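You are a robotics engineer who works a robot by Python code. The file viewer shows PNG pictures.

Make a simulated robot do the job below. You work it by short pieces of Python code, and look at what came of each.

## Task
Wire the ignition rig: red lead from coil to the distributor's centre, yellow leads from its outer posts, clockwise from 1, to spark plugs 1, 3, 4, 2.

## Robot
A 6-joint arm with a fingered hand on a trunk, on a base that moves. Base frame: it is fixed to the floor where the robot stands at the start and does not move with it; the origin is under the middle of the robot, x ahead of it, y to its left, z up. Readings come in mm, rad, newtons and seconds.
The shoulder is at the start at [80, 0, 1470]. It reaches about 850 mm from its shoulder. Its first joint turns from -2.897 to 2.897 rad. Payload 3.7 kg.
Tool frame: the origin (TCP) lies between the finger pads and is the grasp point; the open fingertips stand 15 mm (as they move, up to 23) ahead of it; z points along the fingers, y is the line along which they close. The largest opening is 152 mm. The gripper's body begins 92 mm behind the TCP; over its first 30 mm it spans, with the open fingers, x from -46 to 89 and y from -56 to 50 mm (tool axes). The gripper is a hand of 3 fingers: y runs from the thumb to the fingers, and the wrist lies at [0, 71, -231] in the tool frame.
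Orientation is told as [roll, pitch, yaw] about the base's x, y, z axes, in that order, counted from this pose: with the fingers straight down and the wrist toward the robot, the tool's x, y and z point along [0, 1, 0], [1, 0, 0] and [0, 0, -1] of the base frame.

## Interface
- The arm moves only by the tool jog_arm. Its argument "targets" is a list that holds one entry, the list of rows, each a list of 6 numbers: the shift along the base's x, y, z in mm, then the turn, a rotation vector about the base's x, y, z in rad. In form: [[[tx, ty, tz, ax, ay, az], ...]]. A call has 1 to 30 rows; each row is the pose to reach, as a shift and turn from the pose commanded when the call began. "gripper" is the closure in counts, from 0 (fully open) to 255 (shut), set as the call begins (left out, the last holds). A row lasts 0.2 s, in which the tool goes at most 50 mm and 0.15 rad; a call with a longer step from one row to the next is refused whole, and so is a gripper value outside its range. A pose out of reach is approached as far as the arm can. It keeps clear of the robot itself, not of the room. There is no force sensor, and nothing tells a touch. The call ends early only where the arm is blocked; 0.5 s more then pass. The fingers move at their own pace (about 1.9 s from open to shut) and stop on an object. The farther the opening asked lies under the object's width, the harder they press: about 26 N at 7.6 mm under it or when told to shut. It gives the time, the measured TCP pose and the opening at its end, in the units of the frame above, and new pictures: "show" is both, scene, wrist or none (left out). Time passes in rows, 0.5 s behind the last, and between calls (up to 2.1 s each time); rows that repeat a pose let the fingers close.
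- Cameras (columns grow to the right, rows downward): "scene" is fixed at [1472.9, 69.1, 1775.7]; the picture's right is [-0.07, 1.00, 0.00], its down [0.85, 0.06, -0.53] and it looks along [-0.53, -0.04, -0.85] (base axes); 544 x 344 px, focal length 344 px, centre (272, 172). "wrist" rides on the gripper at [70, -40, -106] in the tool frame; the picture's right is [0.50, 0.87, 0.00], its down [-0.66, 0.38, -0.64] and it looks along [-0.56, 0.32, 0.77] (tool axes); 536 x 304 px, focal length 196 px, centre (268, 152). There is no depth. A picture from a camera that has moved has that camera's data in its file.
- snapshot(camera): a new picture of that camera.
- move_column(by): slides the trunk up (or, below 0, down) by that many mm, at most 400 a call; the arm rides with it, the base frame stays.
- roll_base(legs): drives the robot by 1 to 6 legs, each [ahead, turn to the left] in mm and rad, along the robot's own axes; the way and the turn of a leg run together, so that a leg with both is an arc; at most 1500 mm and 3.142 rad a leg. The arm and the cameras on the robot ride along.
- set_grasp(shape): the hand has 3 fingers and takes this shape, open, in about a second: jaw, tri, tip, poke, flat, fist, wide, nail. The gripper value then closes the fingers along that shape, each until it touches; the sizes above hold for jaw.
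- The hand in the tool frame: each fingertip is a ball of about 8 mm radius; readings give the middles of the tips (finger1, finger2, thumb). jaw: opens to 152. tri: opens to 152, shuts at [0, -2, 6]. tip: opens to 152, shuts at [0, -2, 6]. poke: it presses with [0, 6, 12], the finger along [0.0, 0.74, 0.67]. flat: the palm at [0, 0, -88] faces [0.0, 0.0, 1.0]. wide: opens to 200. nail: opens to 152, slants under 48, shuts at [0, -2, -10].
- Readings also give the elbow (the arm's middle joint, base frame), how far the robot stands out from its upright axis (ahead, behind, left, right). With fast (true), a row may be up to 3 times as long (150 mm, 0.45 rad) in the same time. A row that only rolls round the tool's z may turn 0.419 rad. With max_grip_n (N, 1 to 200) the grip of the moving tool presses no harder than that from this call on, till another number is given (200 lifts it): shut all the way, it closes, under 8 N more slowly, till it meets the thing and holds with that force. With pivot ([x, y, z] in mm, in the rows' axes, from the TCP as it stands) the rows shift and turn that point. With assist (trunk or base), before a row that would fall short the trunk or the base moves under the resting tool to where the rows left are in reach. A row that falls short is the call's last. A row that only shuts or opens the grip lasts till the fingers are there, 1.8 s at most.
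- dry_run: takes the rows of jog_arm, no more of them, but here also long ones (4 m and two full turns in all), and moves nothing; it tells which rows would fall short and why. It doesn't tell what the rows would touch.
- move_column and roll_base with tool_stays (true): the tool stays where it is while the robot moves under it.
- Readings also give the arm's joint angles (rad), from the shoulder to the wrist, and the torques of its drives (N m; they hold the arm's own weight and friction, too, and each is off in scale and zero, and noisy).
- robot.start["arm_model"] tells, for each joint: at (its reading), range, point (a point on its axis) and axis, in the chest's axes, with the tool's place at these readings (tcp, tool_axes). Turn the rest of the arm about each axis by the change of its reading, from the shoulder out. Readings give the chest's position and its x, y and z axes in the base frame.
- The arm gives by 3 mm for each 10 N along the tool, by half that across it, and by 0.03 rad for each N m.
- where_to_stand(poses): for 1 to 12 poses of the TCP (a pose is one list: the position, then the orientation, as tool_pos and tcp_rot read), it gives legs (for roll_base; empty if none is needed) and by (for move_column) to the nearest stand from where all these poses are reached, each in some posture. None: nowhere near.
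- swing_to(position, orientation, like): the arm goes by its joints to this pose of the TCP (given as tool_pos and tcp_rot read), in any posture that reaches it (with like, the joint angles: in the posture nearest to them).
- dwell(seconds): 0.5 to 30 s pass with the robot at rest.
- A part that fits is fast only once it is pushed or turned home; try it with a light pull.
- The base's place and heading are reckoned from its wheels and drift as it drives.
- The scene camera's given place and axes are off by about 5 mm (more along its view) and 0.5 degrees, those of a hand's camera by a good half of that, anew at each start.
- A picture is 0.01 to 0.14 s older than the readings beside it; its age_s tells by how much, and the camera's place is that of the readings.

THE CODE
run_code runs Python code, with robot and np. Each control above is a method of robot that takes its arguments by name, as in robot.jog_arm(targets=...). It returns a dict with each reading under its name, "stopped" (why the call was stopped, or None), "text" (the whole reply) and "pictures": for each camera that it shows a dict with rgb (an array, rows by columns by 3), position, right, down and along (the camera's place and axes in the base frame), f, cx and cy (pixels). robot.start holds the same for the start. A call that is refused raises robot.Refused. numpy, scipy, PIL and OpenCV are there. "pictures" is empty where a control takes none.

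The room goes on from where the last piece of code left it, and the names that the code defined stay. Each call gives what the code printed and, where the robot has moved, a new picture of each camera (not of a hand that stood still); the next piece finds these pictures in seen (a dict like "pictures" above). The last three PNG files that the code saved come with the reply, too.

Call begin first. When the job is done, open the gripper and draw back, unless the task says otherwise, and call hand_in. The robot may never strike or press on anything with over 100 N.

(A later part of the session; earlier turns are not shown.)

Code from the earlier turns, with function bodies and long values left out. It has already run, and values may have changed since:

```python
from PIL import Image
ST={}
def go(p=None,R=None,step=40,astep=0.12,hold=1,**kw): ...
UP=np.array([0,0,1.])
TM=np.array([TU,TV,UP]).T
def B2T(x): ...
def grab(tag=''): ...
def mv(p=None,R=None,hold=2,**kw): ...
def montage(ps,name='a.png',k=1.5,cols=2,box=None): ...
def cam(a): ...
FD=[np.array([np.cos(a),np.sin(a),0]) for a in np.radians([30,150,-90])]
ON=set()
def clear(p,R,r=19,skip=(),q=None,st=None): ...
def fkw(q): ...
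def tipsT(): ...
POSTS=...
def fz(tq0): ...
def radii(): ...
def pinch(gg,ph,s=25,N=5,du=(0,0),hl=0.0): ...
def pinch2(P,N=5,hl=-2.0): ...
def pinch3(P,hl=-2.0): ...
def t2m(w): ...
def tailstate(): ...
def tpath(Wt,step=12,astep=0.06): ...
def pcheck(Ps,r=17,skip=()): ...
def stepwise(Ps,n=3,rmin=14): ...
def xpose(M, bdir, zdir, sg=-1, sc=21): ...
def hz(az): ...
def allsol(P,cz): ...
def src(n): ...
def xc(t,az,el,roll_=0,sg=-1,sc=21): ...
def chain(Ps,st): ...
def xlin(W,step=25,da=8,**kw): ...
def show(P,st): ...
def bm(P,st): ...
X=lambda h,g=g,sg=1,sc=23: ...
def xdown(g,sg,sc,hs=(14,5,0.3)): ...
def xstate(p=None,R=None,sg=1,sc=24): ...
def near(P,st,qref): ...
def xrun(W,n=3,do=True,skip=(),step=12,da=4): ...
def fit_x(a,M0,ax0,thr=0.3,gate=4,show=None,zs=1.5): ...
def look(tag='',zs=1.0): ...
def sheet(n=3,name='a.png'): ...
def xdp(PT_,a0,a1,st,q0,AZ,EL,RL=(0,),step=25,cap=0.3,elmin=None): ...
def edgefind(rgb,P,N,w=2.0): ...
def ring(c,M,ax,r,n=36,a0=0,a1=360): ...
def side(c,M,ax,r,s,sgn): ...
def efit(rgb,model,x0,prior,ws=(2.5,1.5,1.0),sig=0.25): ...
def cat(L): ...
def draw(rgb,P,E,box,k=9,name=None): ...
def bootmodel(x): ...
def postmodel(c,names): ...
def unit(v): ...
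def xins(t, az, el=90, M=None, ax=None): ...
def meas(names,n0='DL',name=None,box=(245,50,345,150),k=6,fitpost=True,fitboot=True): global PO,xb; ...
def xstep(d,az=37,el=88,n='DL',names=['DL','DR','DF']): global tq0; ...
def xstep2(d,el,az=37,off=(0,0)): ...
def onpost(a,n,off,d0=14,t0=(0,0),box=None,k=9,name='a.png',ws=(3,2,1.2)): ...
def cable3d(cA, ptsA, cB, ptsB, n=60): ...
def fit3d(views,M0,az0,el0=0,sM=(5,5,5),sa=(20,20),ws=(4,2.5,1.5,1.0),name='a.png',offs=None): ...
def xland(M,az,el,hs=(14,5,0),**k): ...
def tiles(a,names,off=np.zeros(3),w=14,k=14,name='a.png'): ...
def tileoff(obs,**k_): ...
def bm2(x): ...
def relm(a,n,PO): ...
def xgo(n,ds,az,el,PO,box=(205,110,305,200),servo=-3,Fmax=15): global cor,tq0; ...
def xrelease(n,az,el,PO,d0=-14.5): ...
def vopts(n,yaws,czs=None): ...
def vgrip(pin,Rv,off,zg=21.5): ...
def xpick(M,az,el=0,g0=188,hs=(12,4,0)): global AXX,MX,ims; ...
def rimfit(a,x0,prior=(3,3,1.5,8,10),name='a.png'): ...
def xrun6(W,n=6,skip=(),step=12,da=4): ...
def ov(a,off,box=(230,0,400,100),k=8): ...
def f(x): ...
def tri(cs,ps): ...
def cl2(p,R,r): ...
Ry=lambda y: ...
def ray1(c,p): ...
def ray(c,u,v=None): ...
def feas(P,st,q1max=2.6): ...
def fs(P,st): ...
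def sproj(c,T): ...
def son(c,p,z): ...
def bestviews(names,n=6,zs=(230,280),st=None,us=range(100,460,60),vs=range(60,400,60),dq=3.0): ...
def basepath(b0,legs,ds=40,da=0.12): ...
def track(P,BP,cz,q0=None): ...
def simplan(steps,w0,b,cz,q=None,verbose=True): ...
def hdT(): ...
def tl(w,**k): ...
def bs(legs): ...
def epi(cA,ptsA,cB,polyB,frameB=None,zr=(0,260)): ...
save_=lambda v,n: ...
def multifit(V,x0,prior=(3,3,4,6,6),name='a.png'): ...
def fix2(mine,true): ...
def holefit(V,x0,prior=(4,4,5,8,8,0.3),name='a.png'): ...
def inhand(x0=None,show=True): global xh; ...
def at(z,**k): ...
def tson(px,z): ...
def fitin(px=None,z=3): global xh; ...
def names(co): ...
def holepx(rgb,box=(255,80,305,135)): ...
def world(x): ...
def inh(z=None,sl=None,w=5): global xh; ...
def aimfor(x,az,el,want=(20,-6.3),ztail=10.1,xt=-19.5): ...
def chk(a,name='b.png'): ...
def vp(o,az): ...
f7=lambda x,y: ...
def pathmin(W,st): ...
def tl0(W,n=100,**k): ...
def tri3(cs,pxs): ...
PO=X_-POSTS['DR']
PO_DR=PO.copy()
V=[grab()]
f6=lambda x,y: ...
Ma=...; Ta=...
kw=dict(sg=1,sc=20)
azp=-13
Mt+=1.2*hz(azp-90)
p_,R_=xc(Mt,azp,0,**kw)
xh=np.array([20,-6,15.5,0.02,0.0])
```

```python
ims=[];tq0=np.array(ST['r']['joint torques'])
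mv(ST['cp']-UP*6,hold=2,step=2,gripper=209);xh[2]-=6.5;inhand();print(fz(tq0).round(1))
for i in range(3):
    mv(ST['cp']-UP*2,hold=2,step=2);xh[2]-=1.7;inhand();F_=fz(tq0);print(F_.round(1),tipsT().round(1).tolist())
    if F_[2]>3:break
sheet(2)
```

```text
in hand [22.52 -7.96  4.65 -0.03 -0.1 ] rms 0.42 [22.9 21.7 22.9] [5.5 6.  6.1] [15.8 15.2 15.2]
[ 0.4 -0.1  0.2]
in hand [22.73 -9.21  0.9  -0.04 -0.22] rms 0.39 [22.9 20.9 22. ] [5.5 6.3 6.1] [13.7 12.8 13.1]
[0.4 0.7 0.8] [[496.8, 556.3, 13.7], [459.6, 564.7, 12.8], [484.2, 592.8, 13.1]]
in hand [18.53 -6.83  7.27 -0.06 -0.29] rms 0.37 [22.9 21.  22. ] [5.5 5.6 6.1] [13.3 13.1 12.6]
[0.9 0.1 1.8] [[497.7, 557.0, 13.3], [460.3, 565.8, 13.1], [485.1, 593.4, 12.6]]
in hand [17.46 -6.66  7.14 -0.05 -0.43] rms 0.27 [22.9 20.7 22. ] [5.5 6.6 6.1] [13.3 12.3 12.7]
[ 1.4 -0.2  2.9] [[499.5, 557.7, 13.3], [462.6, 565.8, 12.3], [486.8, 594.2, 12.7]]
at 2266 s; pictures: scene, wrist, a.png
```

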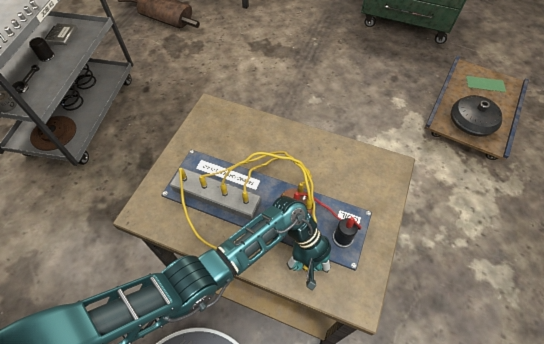

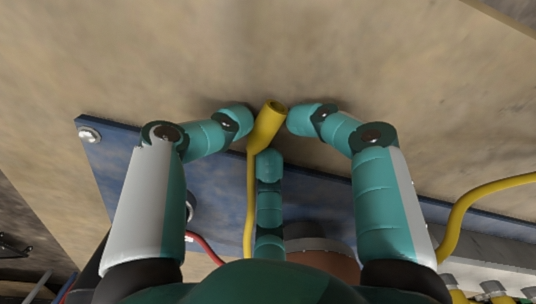

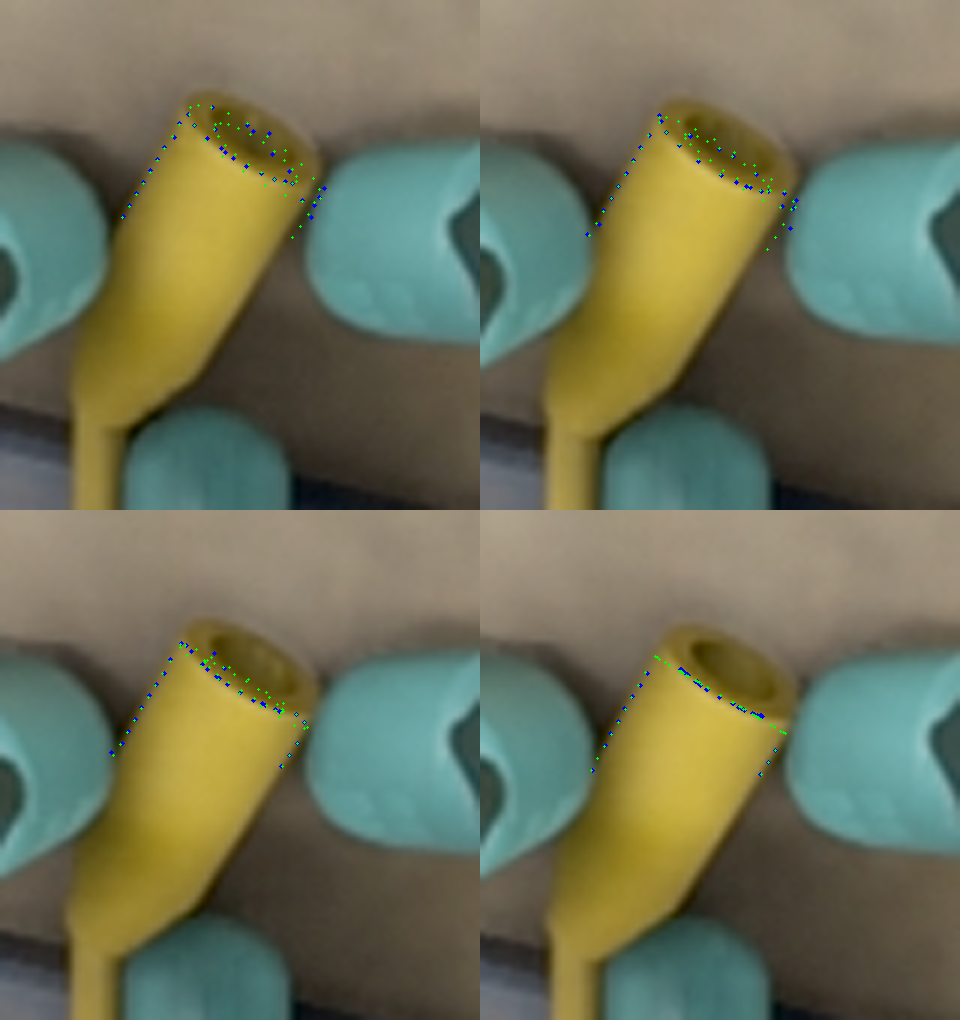

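```python
ims=[]
for z in (4,7):print(tson((235+255/6,80+162/6),z).round(1),tson((235+100/6,80+440/6),z).round(1))
xh=np.r_[tson((235+255/6,80+162/6),6),0.03,0.03];inhand()
print((ST['p']-ST['cp'])@TM,xstate(**kw).round(1),xstate(ST['p'],ST['R'],**kw).round(1),ST['q'])
sheet(1);montage([grab()],'b.png',7,1,(200,80,340,200))
```

```text
[21.9 -7.7  4. ] [-19.9  -4.4   4. ]
[20.6 -6.8  7. ] [-22.3  -3.4   7. ]
in hand [21.03 -7.12  6.28  0.05 -0.01] rms 0.30 [22.9 20.7 22. ] [5.5 6.6 6.1] [13.3 12.3 12.7]
[2.37 1.43 4.67] [500.3 571.3   8.7 -13.   -0. ] [502.6 572.8  13.3 -12.8   0.1] [ 1.63  0.74  0.    0.81 -0.68 -1.38 -1.76]
at 2266 s; pictures: a.png, b.png
```

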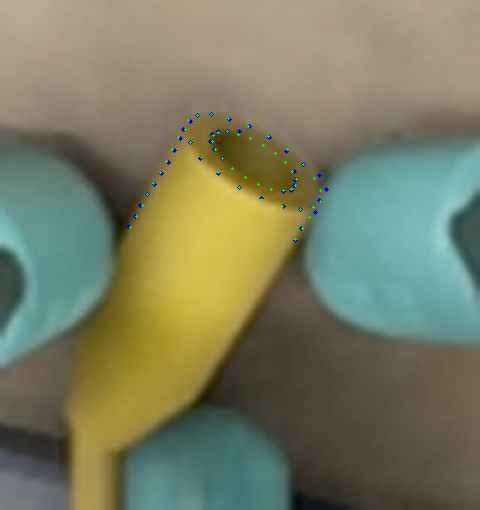

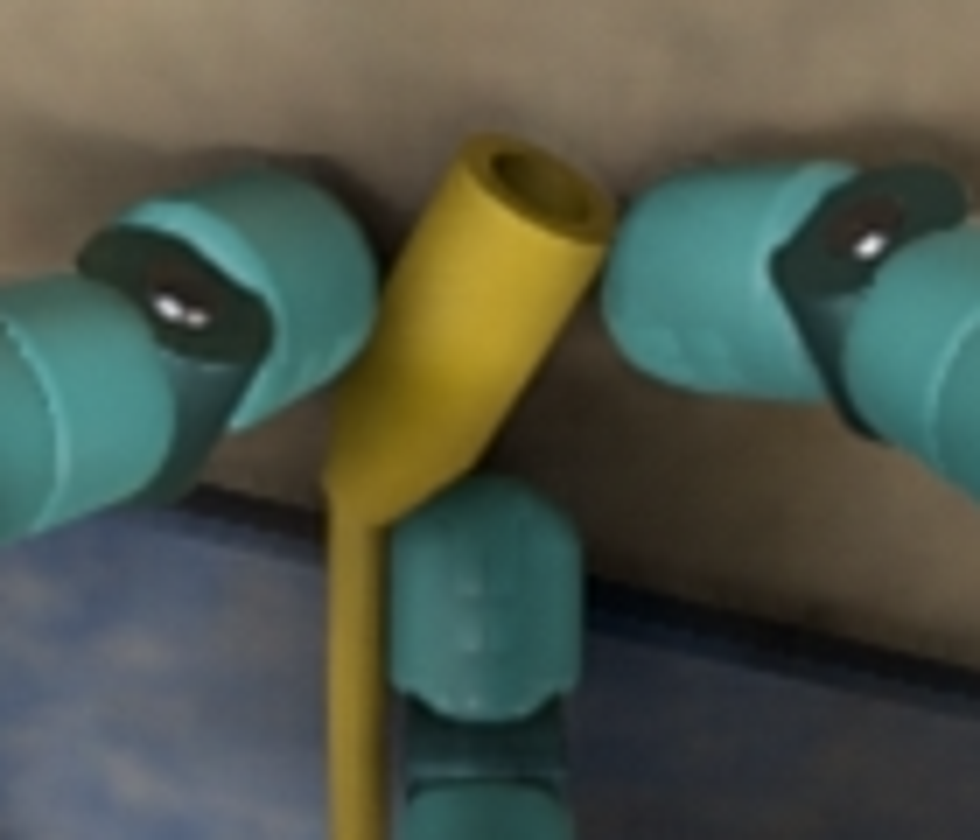

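```python
ims=[]
mv(ST['cp']-UP*1,hold=2,step=2);print(fz(tq0).round(1),tipsT()[:,2].round(1))
go(gripper=255,max_grip_n=2.5,hold=4);inh(4.5,(0.08,0.0),w=3);print(fz(tq0).round(1))
go(gripper=255,max_grip_n=4.5,hold=3);inh(w=2)
sheet(2)
```

```text
[ 2.1 -0.2  4.4] [12.9 11.9 12.3]
in hand [20.33 -6.91  6.49  0.11  0.09] rms 0.40 [20.  17.6 18.9] [6.2 4.3 6.8] [10.1 12.   9.6]
[0.2 0.1 2.1]
in hand [20.33 -6.95  6.96  0.11  0.11] rms 0.36 [19.  17.3 19.2] [6.4 5.7 6.1] [ 9.8 10.5 10.2]
at 2269 s; pictures: scene, wrist, a.png
```

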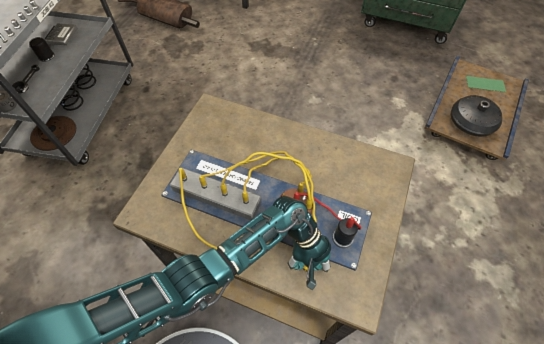

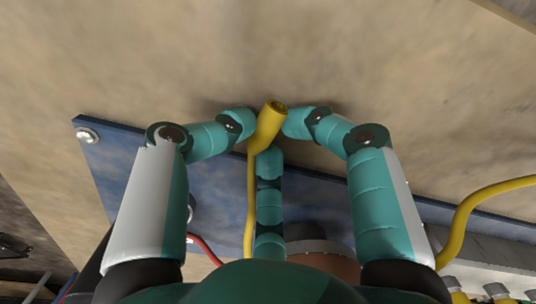

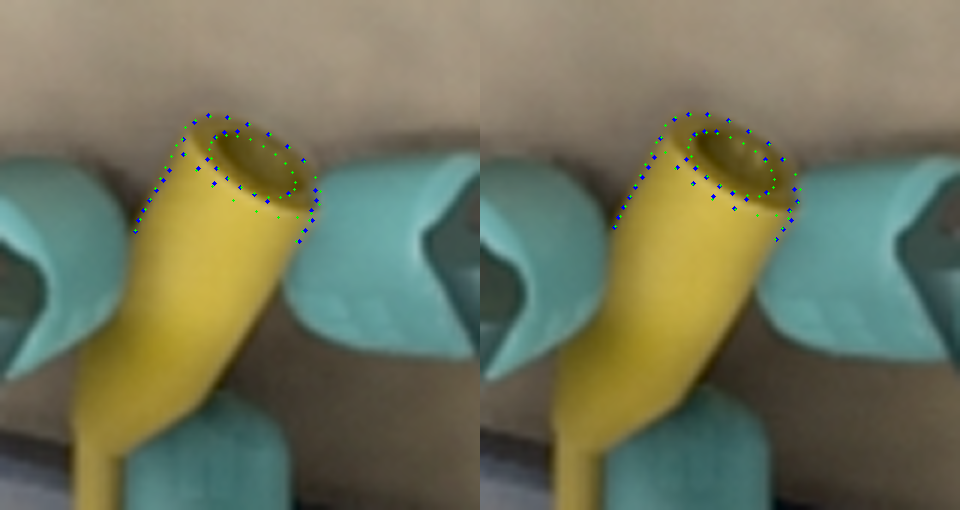

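```python
ims=[]
def inh2():
    global xh
    a=grab();ims.append(np.array(Image.fromarray(a['rgb']).crop((235,80,315,165)).resize((480,510),Image.BICUBIC)));print(radii(),np.array(ST['r']['fingertips'])[:,2],tipsT()[:,2].round(1));return a
mv(ST['cp']-UP*1.5,hold=2,step=2);print(fz(tq0).round(1));inh2()
go(gripper=255,max_grip_n=7,hold=3);inh2()
mv(ST['cp']+UP*14+TM@np.array([3,0,0]),hold=1,step=3);inh2()
for F in (9.5,12):
    go(gripper=255,max_grip_n=F,hold=3);inh2()
xh=np.array([22,-7.5,4,0.08,0.0]);inhand()
sheet(3)
```

```text
[-0.1 -0.7  4.2]
[19.  17.7 19.2] [6.4 5.1 6.1] [8.3 9.7 8.7]
[17.  16.8 19.2] [5.3 4.8 6.1] [9.2 9.7 8.5]
[18.4 17.3 19.2] [6.4 6.  6.1] [21.5 21.8 21.8]
[18.1 16.4 19.2] [5.  5.3 6.1] [22.9 22.5 21.8]
[18.1 16.4 17.9] [5.  5.3 5.3] [22.9 22.5 22.6]
in hand [22.29 -7.1   5.12  0.06  0.03] rms 0.29 [18.1 16.4 17.9] [5.  5.3 5.3] [22.9 22.5 22.6]
at 2276 s; pictures: scene, wrist, a.png
```

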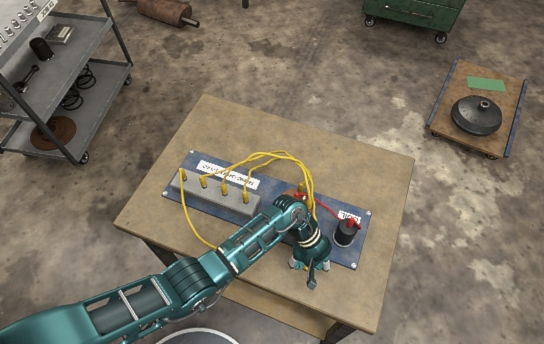

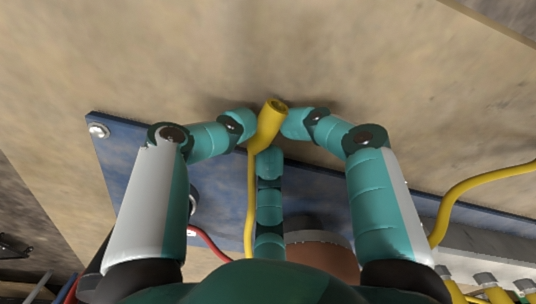

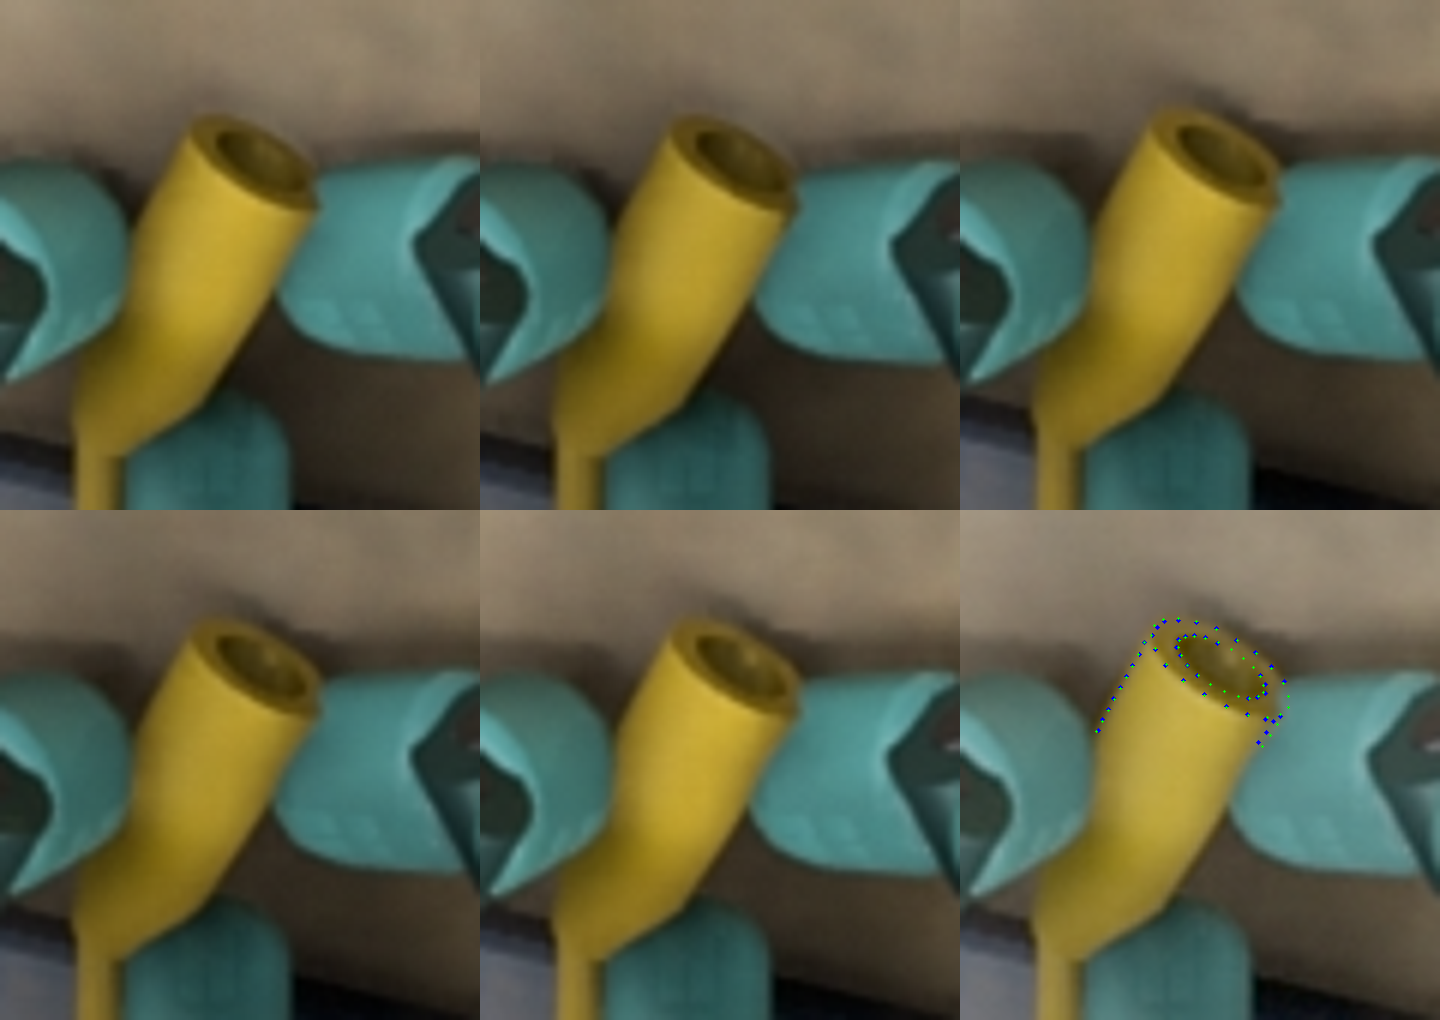

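```python
kw=dict(sg=1,sc=22.3);ims=[]
for w in ([505,565,110,-14,15],[475,530,215,-18,45],[430,450,235,-27,66]):
    a1=tl(w);inh(w=2)
sheet(3);chk(a1)
```

```text
ok; min margin 0.38 end [ 1.65  0.55  0.    1.54 -0.6  -1.62 -1.92]
clear (19.5, 'plate')
[505. 565. 110. -14.  15.] [18.1 16.4 17.9] [5.  5.3 5.3]
in hand [21.71 -6.72  6.27  0.06  0.02] rms 0.26 [18.1 16.4 17.9] [5.  5.3 5.3] [112.7 120.1 116.4]
ok; min margin 0.37 end [ 1.58  0.4   0.    2.06 -0.61 -1.6  -1.7 ]
clear (73.6, 'DF')
[475. 530. 215. -18.  45.] [18.1 16.4 17.9] [5.  5.3 5.3]
in hand [21.67 -6.92  6.58  0.06  0.02] rms 0.23 [18.1 16.4 17.9] [5.  5.3 5.3] [220.8 241.5 231.6]
ok; min margin 0.42 end [ 1.22  0.27  0.    2.05 -1.04 -1.49 -1.12]
clear (99.1, 'DF')
[430. 450. 235. -27.  66.] [18.1 16.4 17.9] [5.  5.3 5.3]
in hand [20.78 -6.31  8.99  0.06  0.01] rms 0.22 [18.1 16.4 17.9] [5.  5.3 5.3] [241.7 268.5 255.6]
at 2283 s; pictures: scene, wrist, a.png, b.png
```

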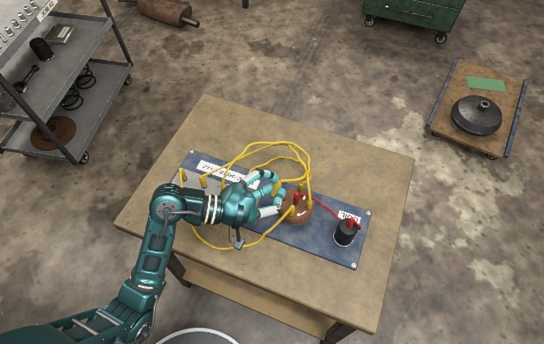

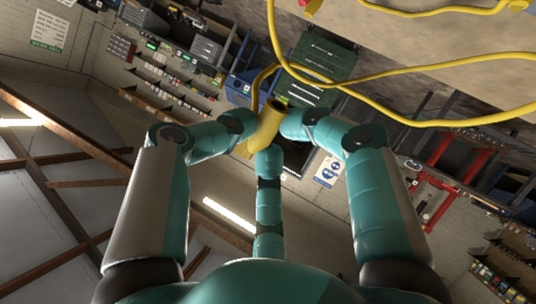

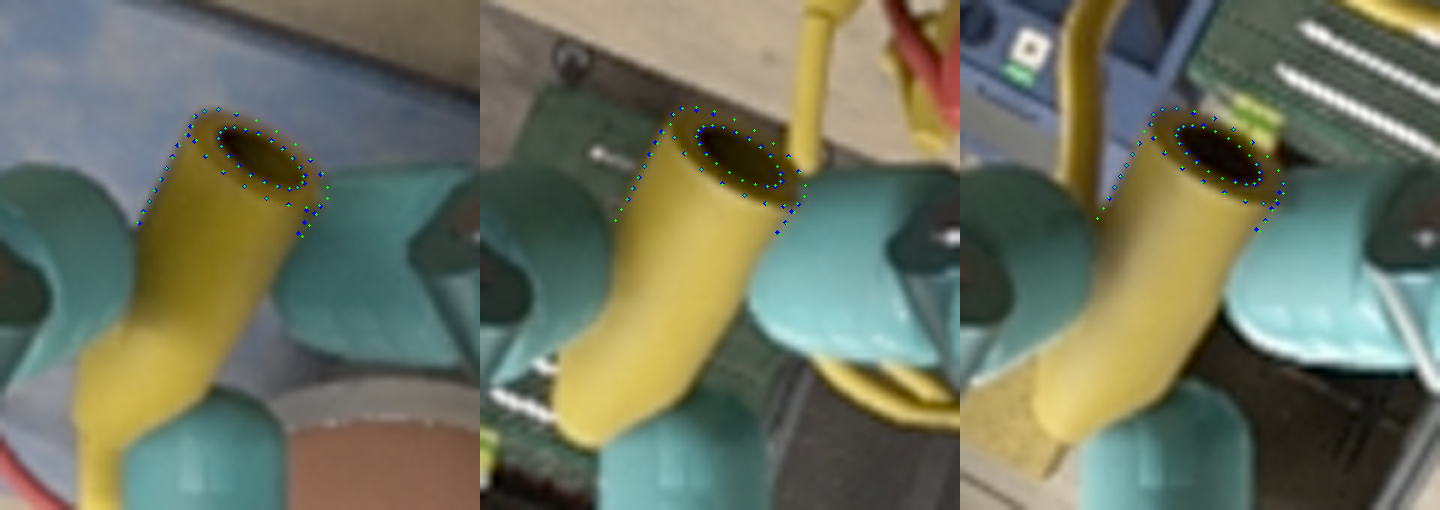

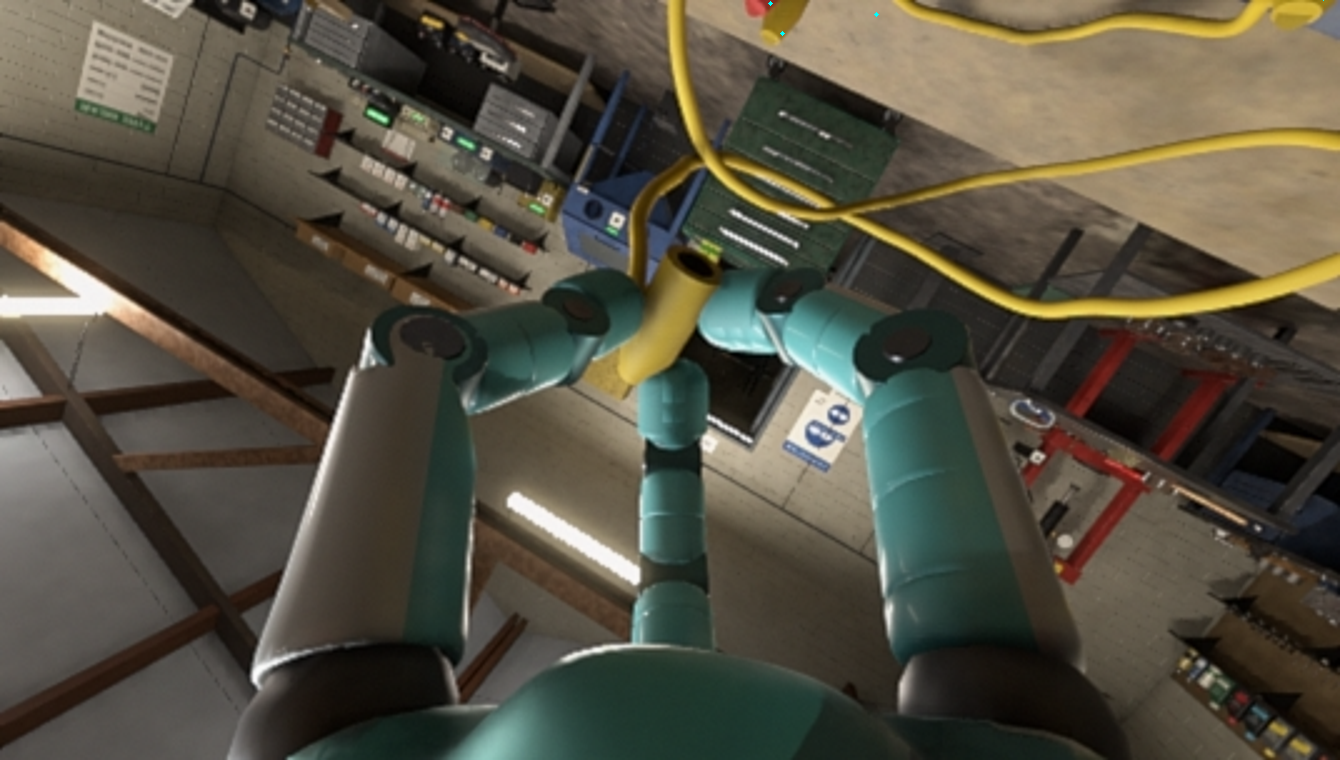

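```python
ims=[]
a1=tl([385,435,180,-33,81]);xh[2]=5.5;inh(w=2)
a2=tl([358,452,126,-36,86]);xh[2]=5.5;inh(w=2)
PO=PO_DR.copy();xb=np.array([22,-7,5.3,0.06,0.02]);sheet(2)
ims=[];meas(['DR'],'DR',box=(240,40,340,150),k=8);Image.fromarray(ims[-1]).save('b.png')
```

```text
ok; min margin 0.55 end [ 1.11  0.26  0.    1.6  -1.38 -1.37 -0.43]
clear (54.1, 'P1')
[385. 435. 180. -33.  81.] [18.1 16.4 17.9] [5.  5.3 5.3]
in hand [20.88 -6.35  9.35  0.07  0.02] rms 0.18 [18.1 16.4 17.9] [5.  5.3 5.3] [187.4 216.6 202.6]
ok; min margin 0.65 end [ 1.13  0.38  0.    1.14 -1.53 -1.34 -0.  ]
clear (11.0, 'DC')
[358. 452. 126. -36.  86.] [13.3 13.3 18.8] [4.6 4.  5.7]
in hand [22.39 -7.58  9.57  0.08  0.04] rms 0.23 [13.3 13.3 18.8] [4.6 4.  5.7] [137.5 160.5 148.6]
post off [0.  2.4 5.6] boot [22.5  -6.57  5.18  0.06  0.04] mouth-pin [ 5.9 -1.2 15. ] axis [-0.13  0.01  0.99]
at 2287 s; pictures: scene, wrist, a.png, b.png
```

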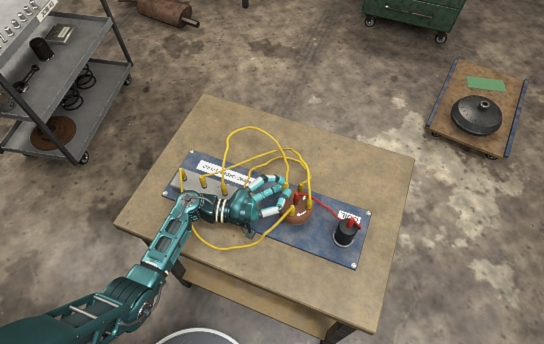

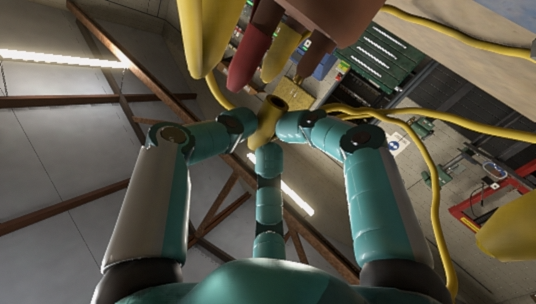

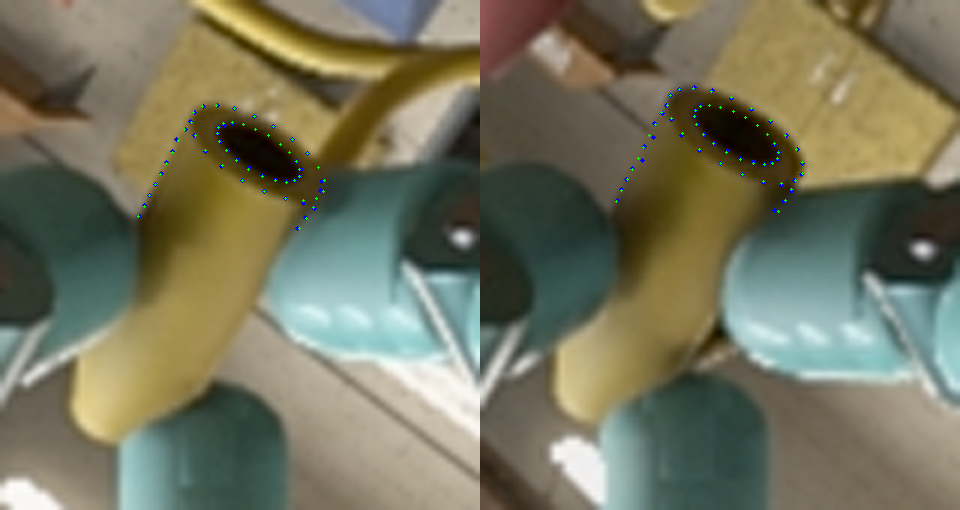

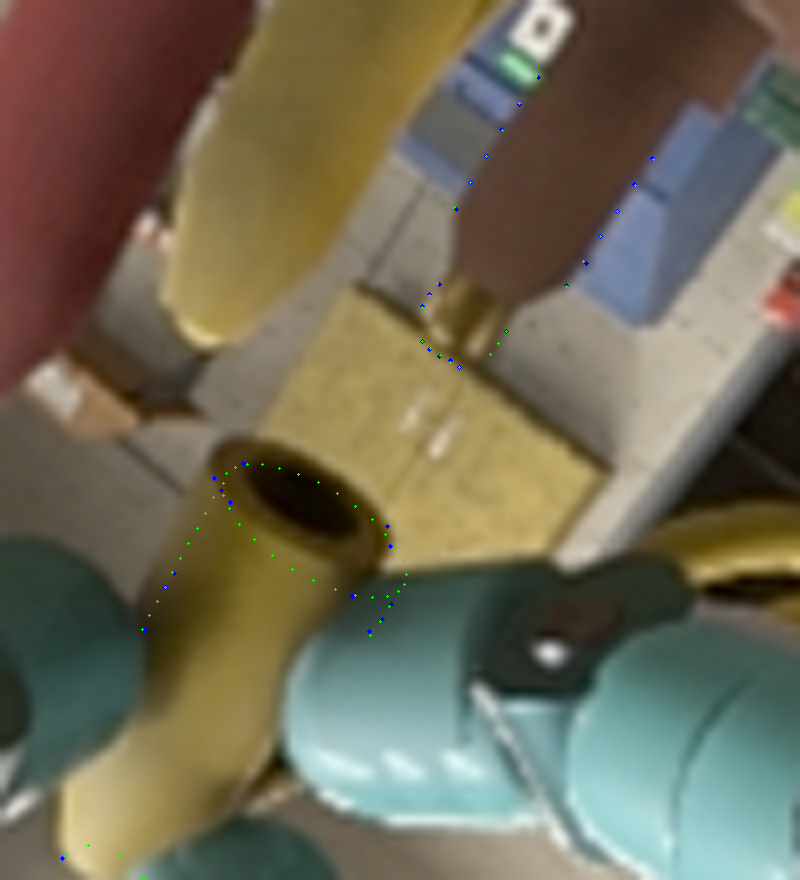

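```python
HM=tson((240+302/8,40+498/8),8.3);HA=unit([-1,0.07,0.04]);print(HM)
PO=np.array([0.9,2.2,5.2]);cor=np.zeros(3);tq0=None
print(clear(*xins(np.array(POSTS['DR'])+PO+[0,0,-21],-36,87),14,skip=('DR',)),clear(*xins(np.array(POSTS['DR'])+[0,0,-16],-36,87),14,skip=('DR',)))
xgo('DR',[7,3,0.5],-36,87,PO,box=(245,50,345,150),servo=0,Fmax=11)
```

```text
[22.98 -8.02  8.3 ]
(6.8, 'cap', 2) (8.4, 'cap', 2)
d 7 rel [0.1 0.9 8.7] err [-0.8  1.2  1.7] F [0. 0. 0.] [13.3 13.3 18.8]
d 3 rel [ 0.1 -0.2  5.1] err [-0.   0.2  1.6] F [-0.2  0.1  0. ] [13.3 13.3 18.8]
d 0.5 rel [-1.  -0.1  2.7] err [-1.1  1.   2.1] F [-0.6  0.3 -0.1] [13.3 13.3 18.8]
at 2290 s; pictures: scene, wrist, a.png
```

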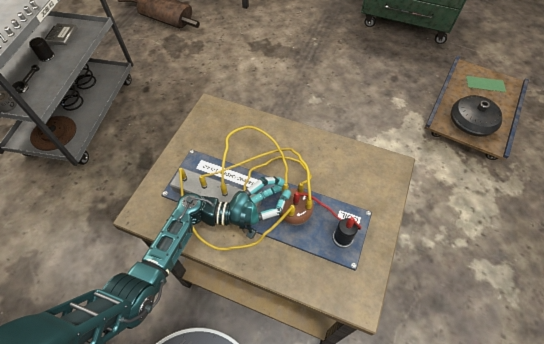

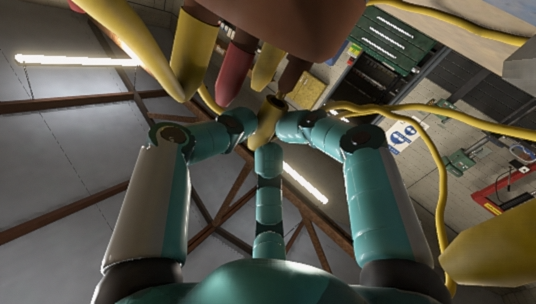

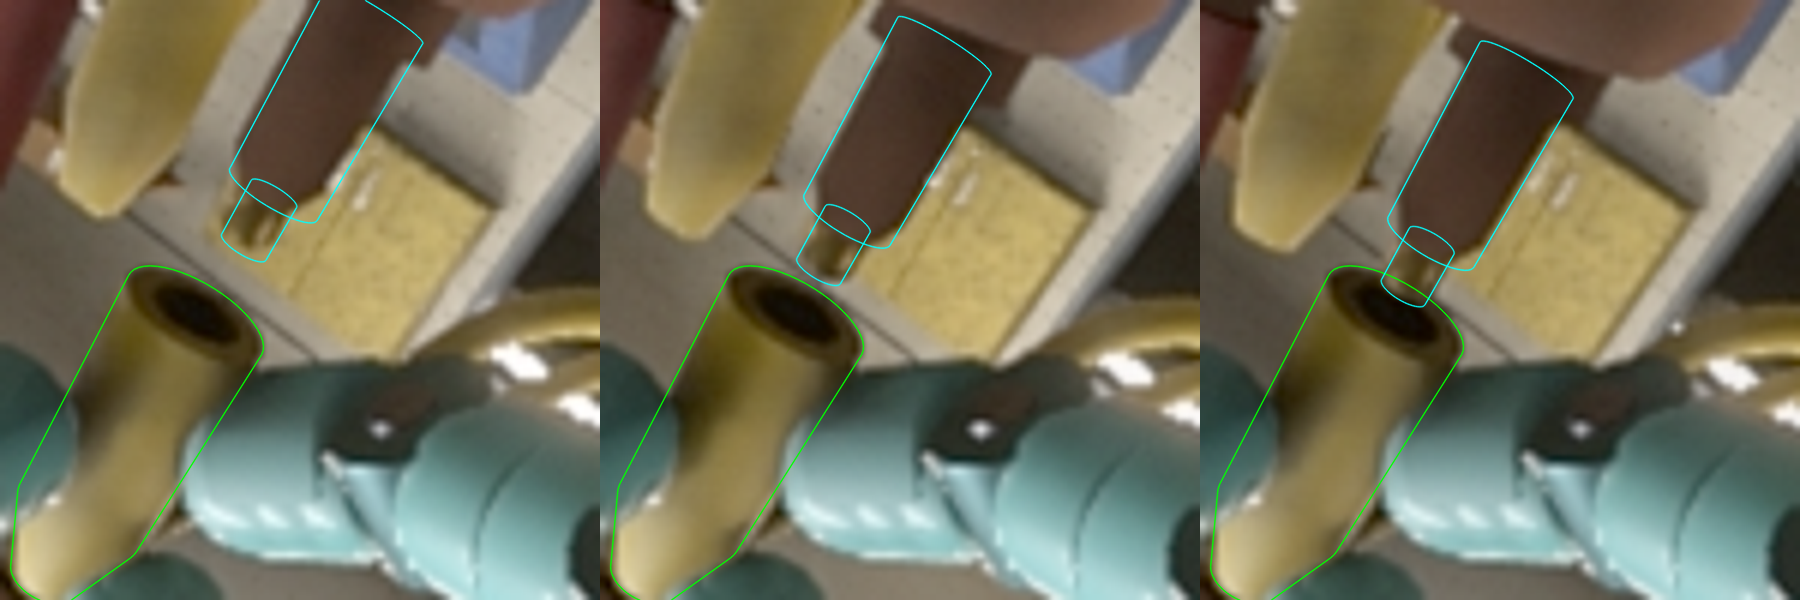

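```python
xgo('DR',[-2,-4,-6,-8,-10,-12],-36,87,PO,box=(245,50,345,150),servo=-3,Fmax=9)
```

```text
d -2 rel [0.1 1.2 0.2] err [-0.9  1.7  2.3] F [-0.5  0.2 -0.1] [13.3 13.3 18.8]
d -4 rel [-0.1 -2.4 -2.6] err [-1.3 -1.1  1.9] F [-0.7  0.5 -0.1] [13.3 13.3 18.8]
d -6 rel [-1.9 -2.7 -2.8] err [-2.1 -0.7  2. ] F [-0.4  0.6  0.2] [14.3 13.3 18.8]
d -8 rel [ 1.3 -2.  -6.5] err [ 0.6 -0.5  1.1] F [ 0.1  0.4 -0.8] [12.3 13.3 18.8]
d -10 rel [ 0.3 -1.4 -7.8] err [-0.7  0.4  2.6] F [-0.4  0.5  0.3] [12.3 13.7 18.8]
d -12 rel [ 0.8 -1.6 -9.2] err [-0.6  0.3  2.2] F [-0.1  0.6  1.4] [12.1 14.1 18.8]
at 2295 s; pictures: scene, wrist, a.png
```

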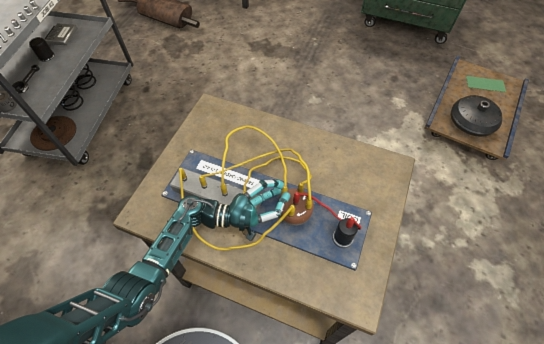

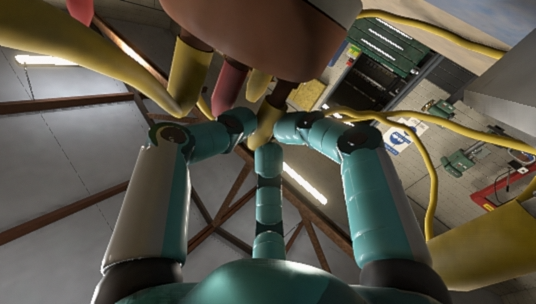

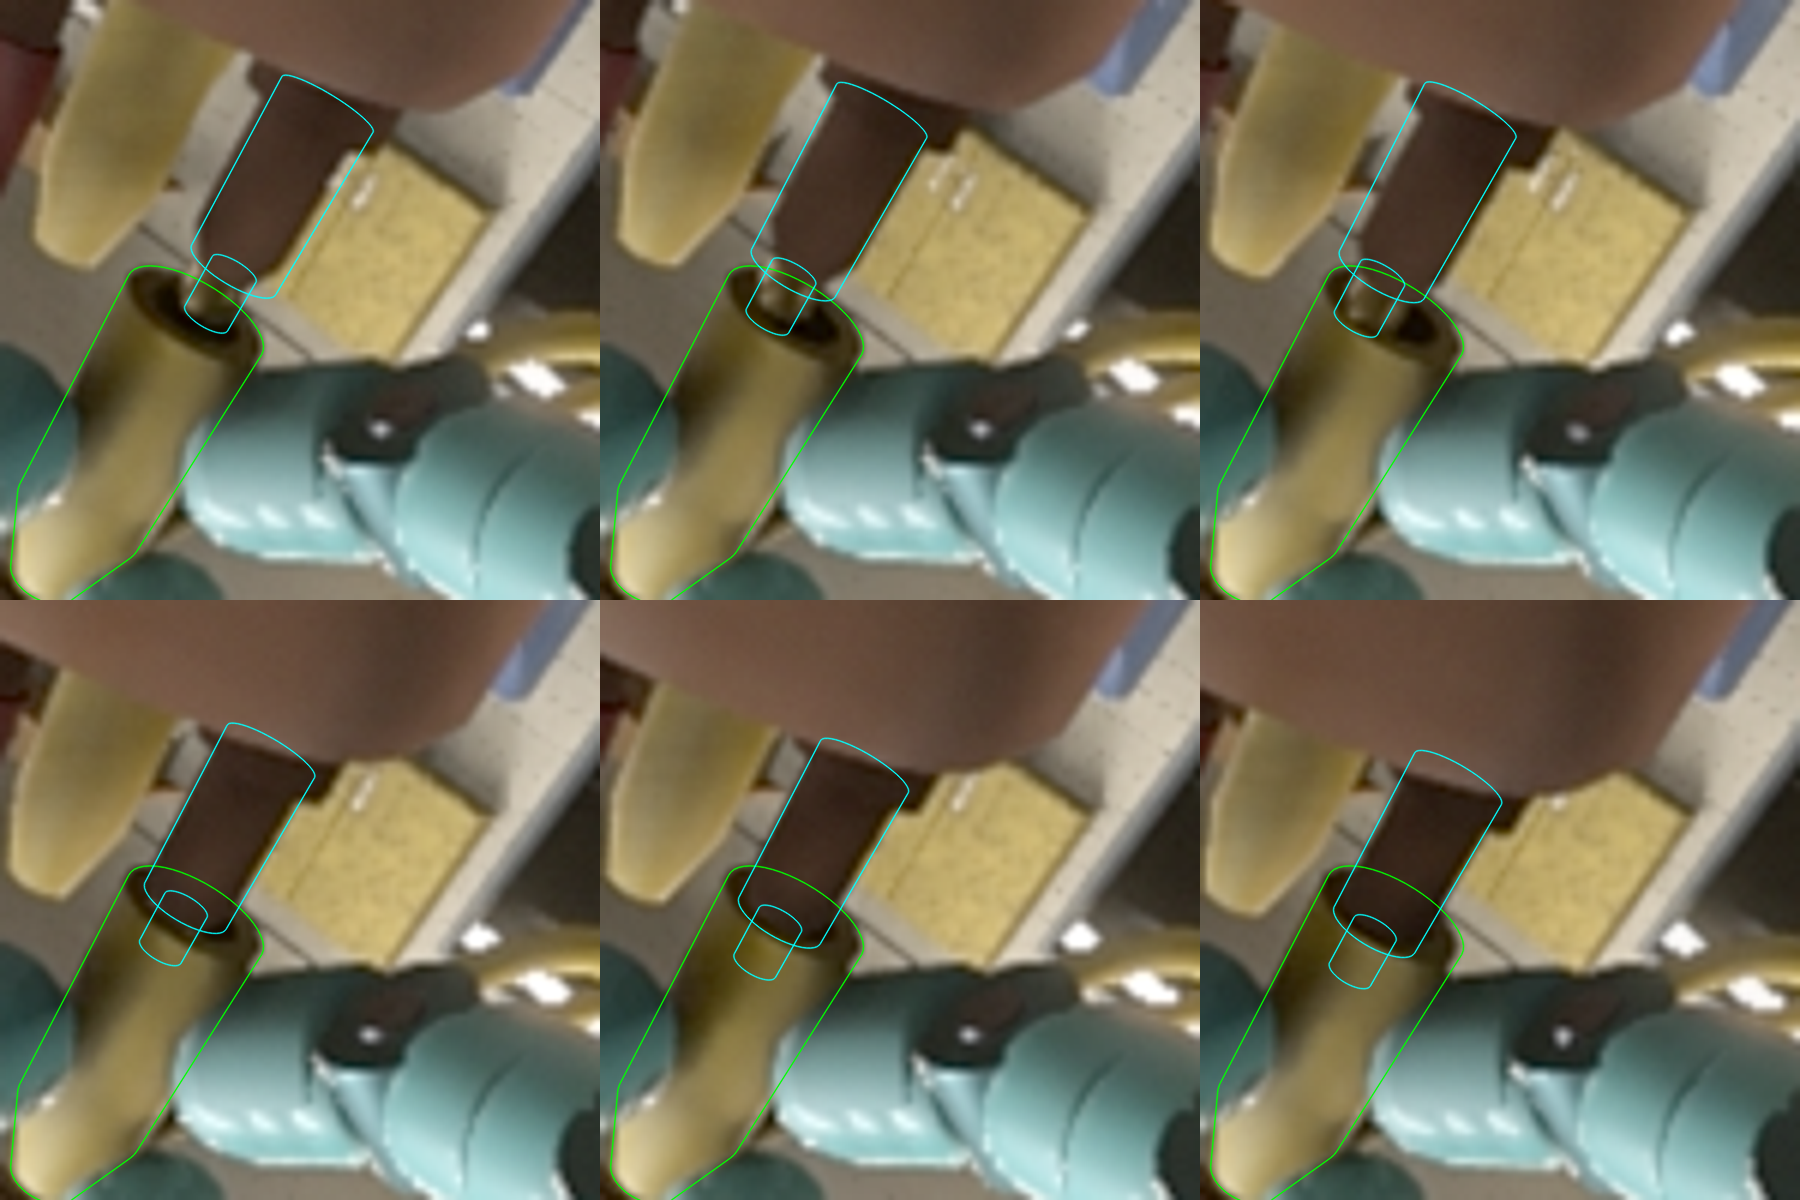

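```python
cor[:2]+=[0.2,1.3]
xgo('DR',[-14,-16,-18,-20,-22],-36,87,PO,box=(245,50,345,150),servo=0,Fmax=9)
```

```text
d -14 rel [  0.9  -0.  -11.8] err [0.1 0.6 1.2] F [-0.2 -0.8  1.9] [12.1 12.1 18.8]
d -16 rel [  0.1   0.8 -13. ] err [-0.1  0.5  2.8] F [-1.   0.   3.1] [12.1 12.1 18.8]
d -18 rel [ -0.1   1.4 -12.9] err [-0.6  1.4  4.8] F [-0.6 -0.9  5.6] [12.1 11.9 18.8]
d -20 rel [ -0.1   0.3 -13.7] err [-0.5  1.2  6.5] F [-1.2 -1.2  8.1] [12.1 11.9 18.8]
d -22 rel [  0.5   0.7 -14. ] err [-0.   0.7  8.4] F [-1.2 -0.9  9.6] [12.1 13.3 18.8]
at 2301 s; pictures: scene, wrist, a.png
```

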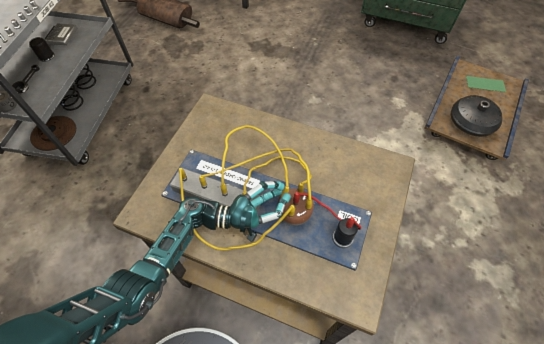

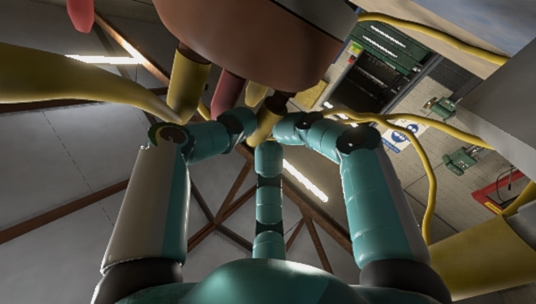

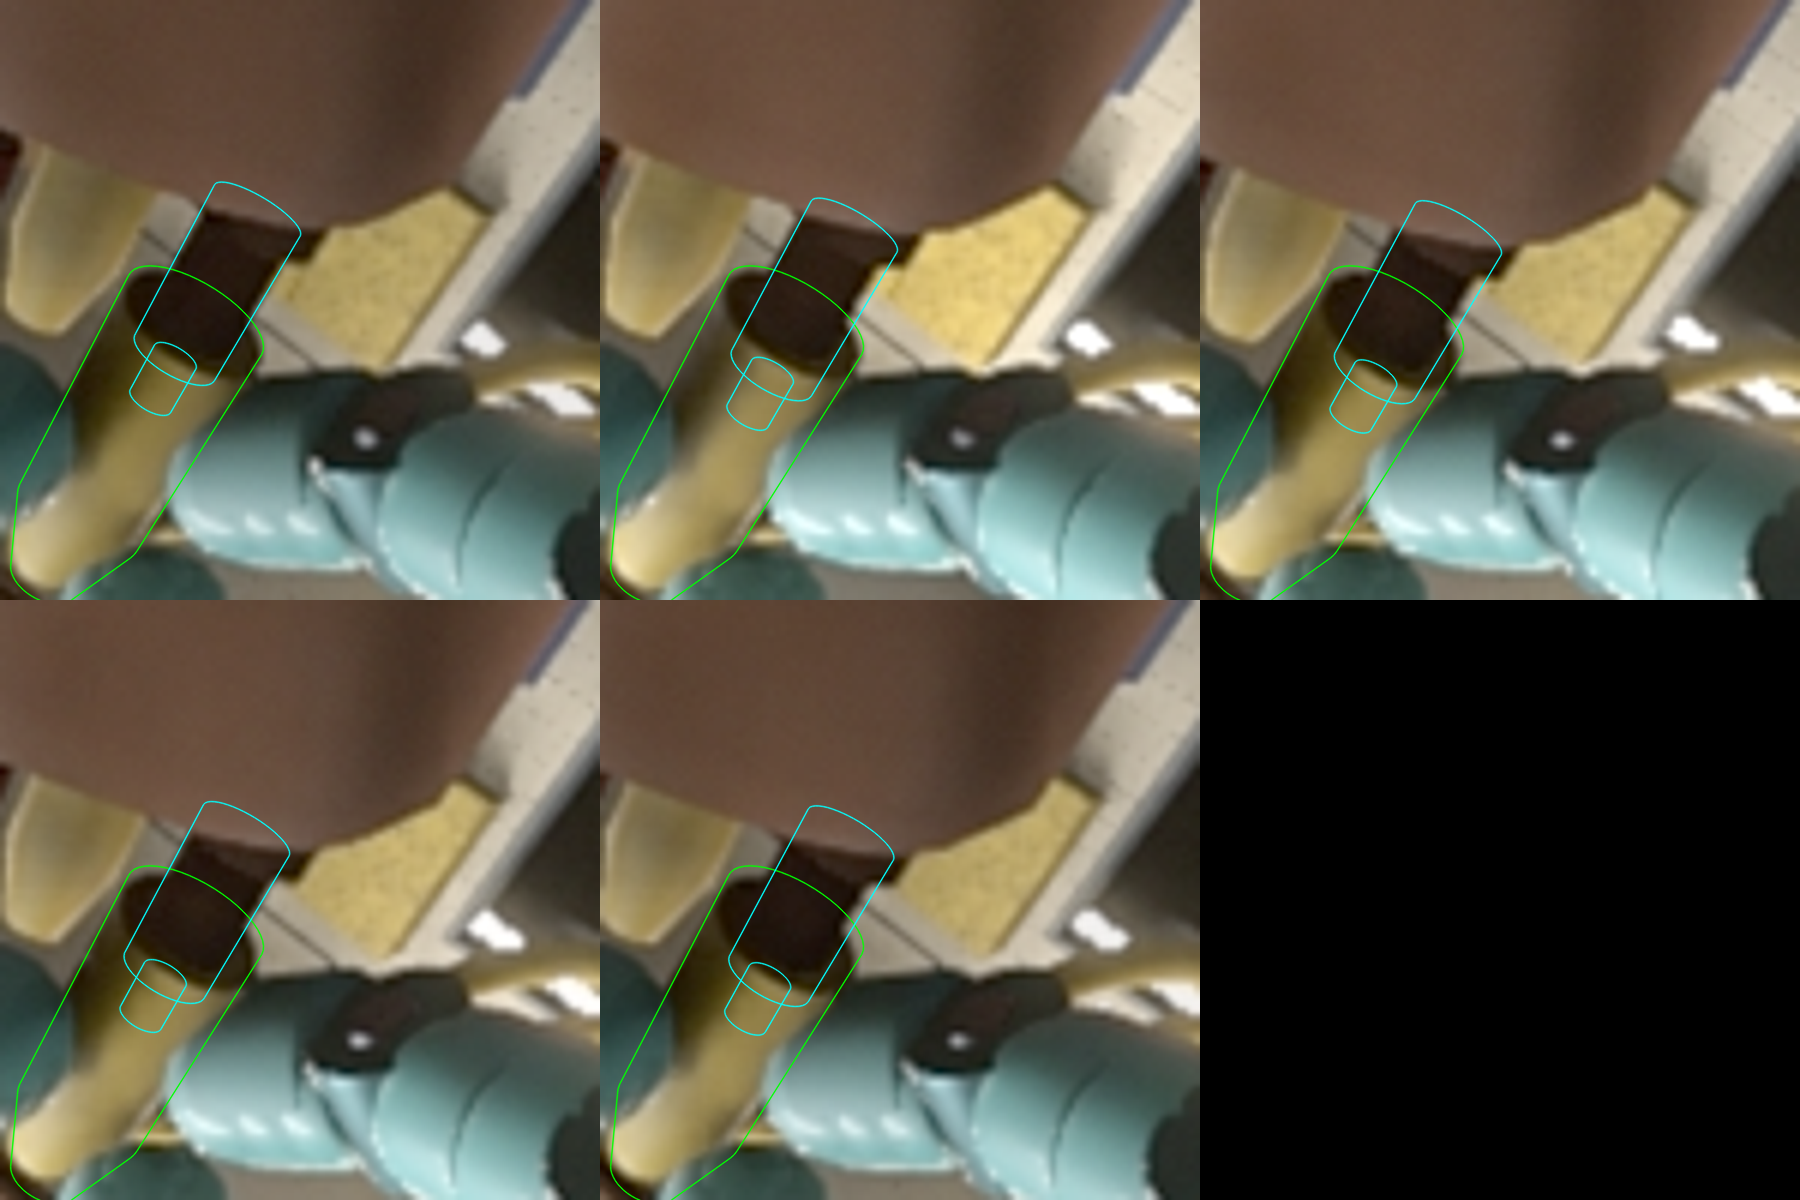

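```python
xrelease('DR',-36,87,PO,d0=-16.5);ON.add('DR')
```

```text
[-1.79  0.55  3.2 ]
[16.4 15.  18.9]
[23.4 23.2 23.9]
at 2308 s; pictures: scene, wrist, a.png
```

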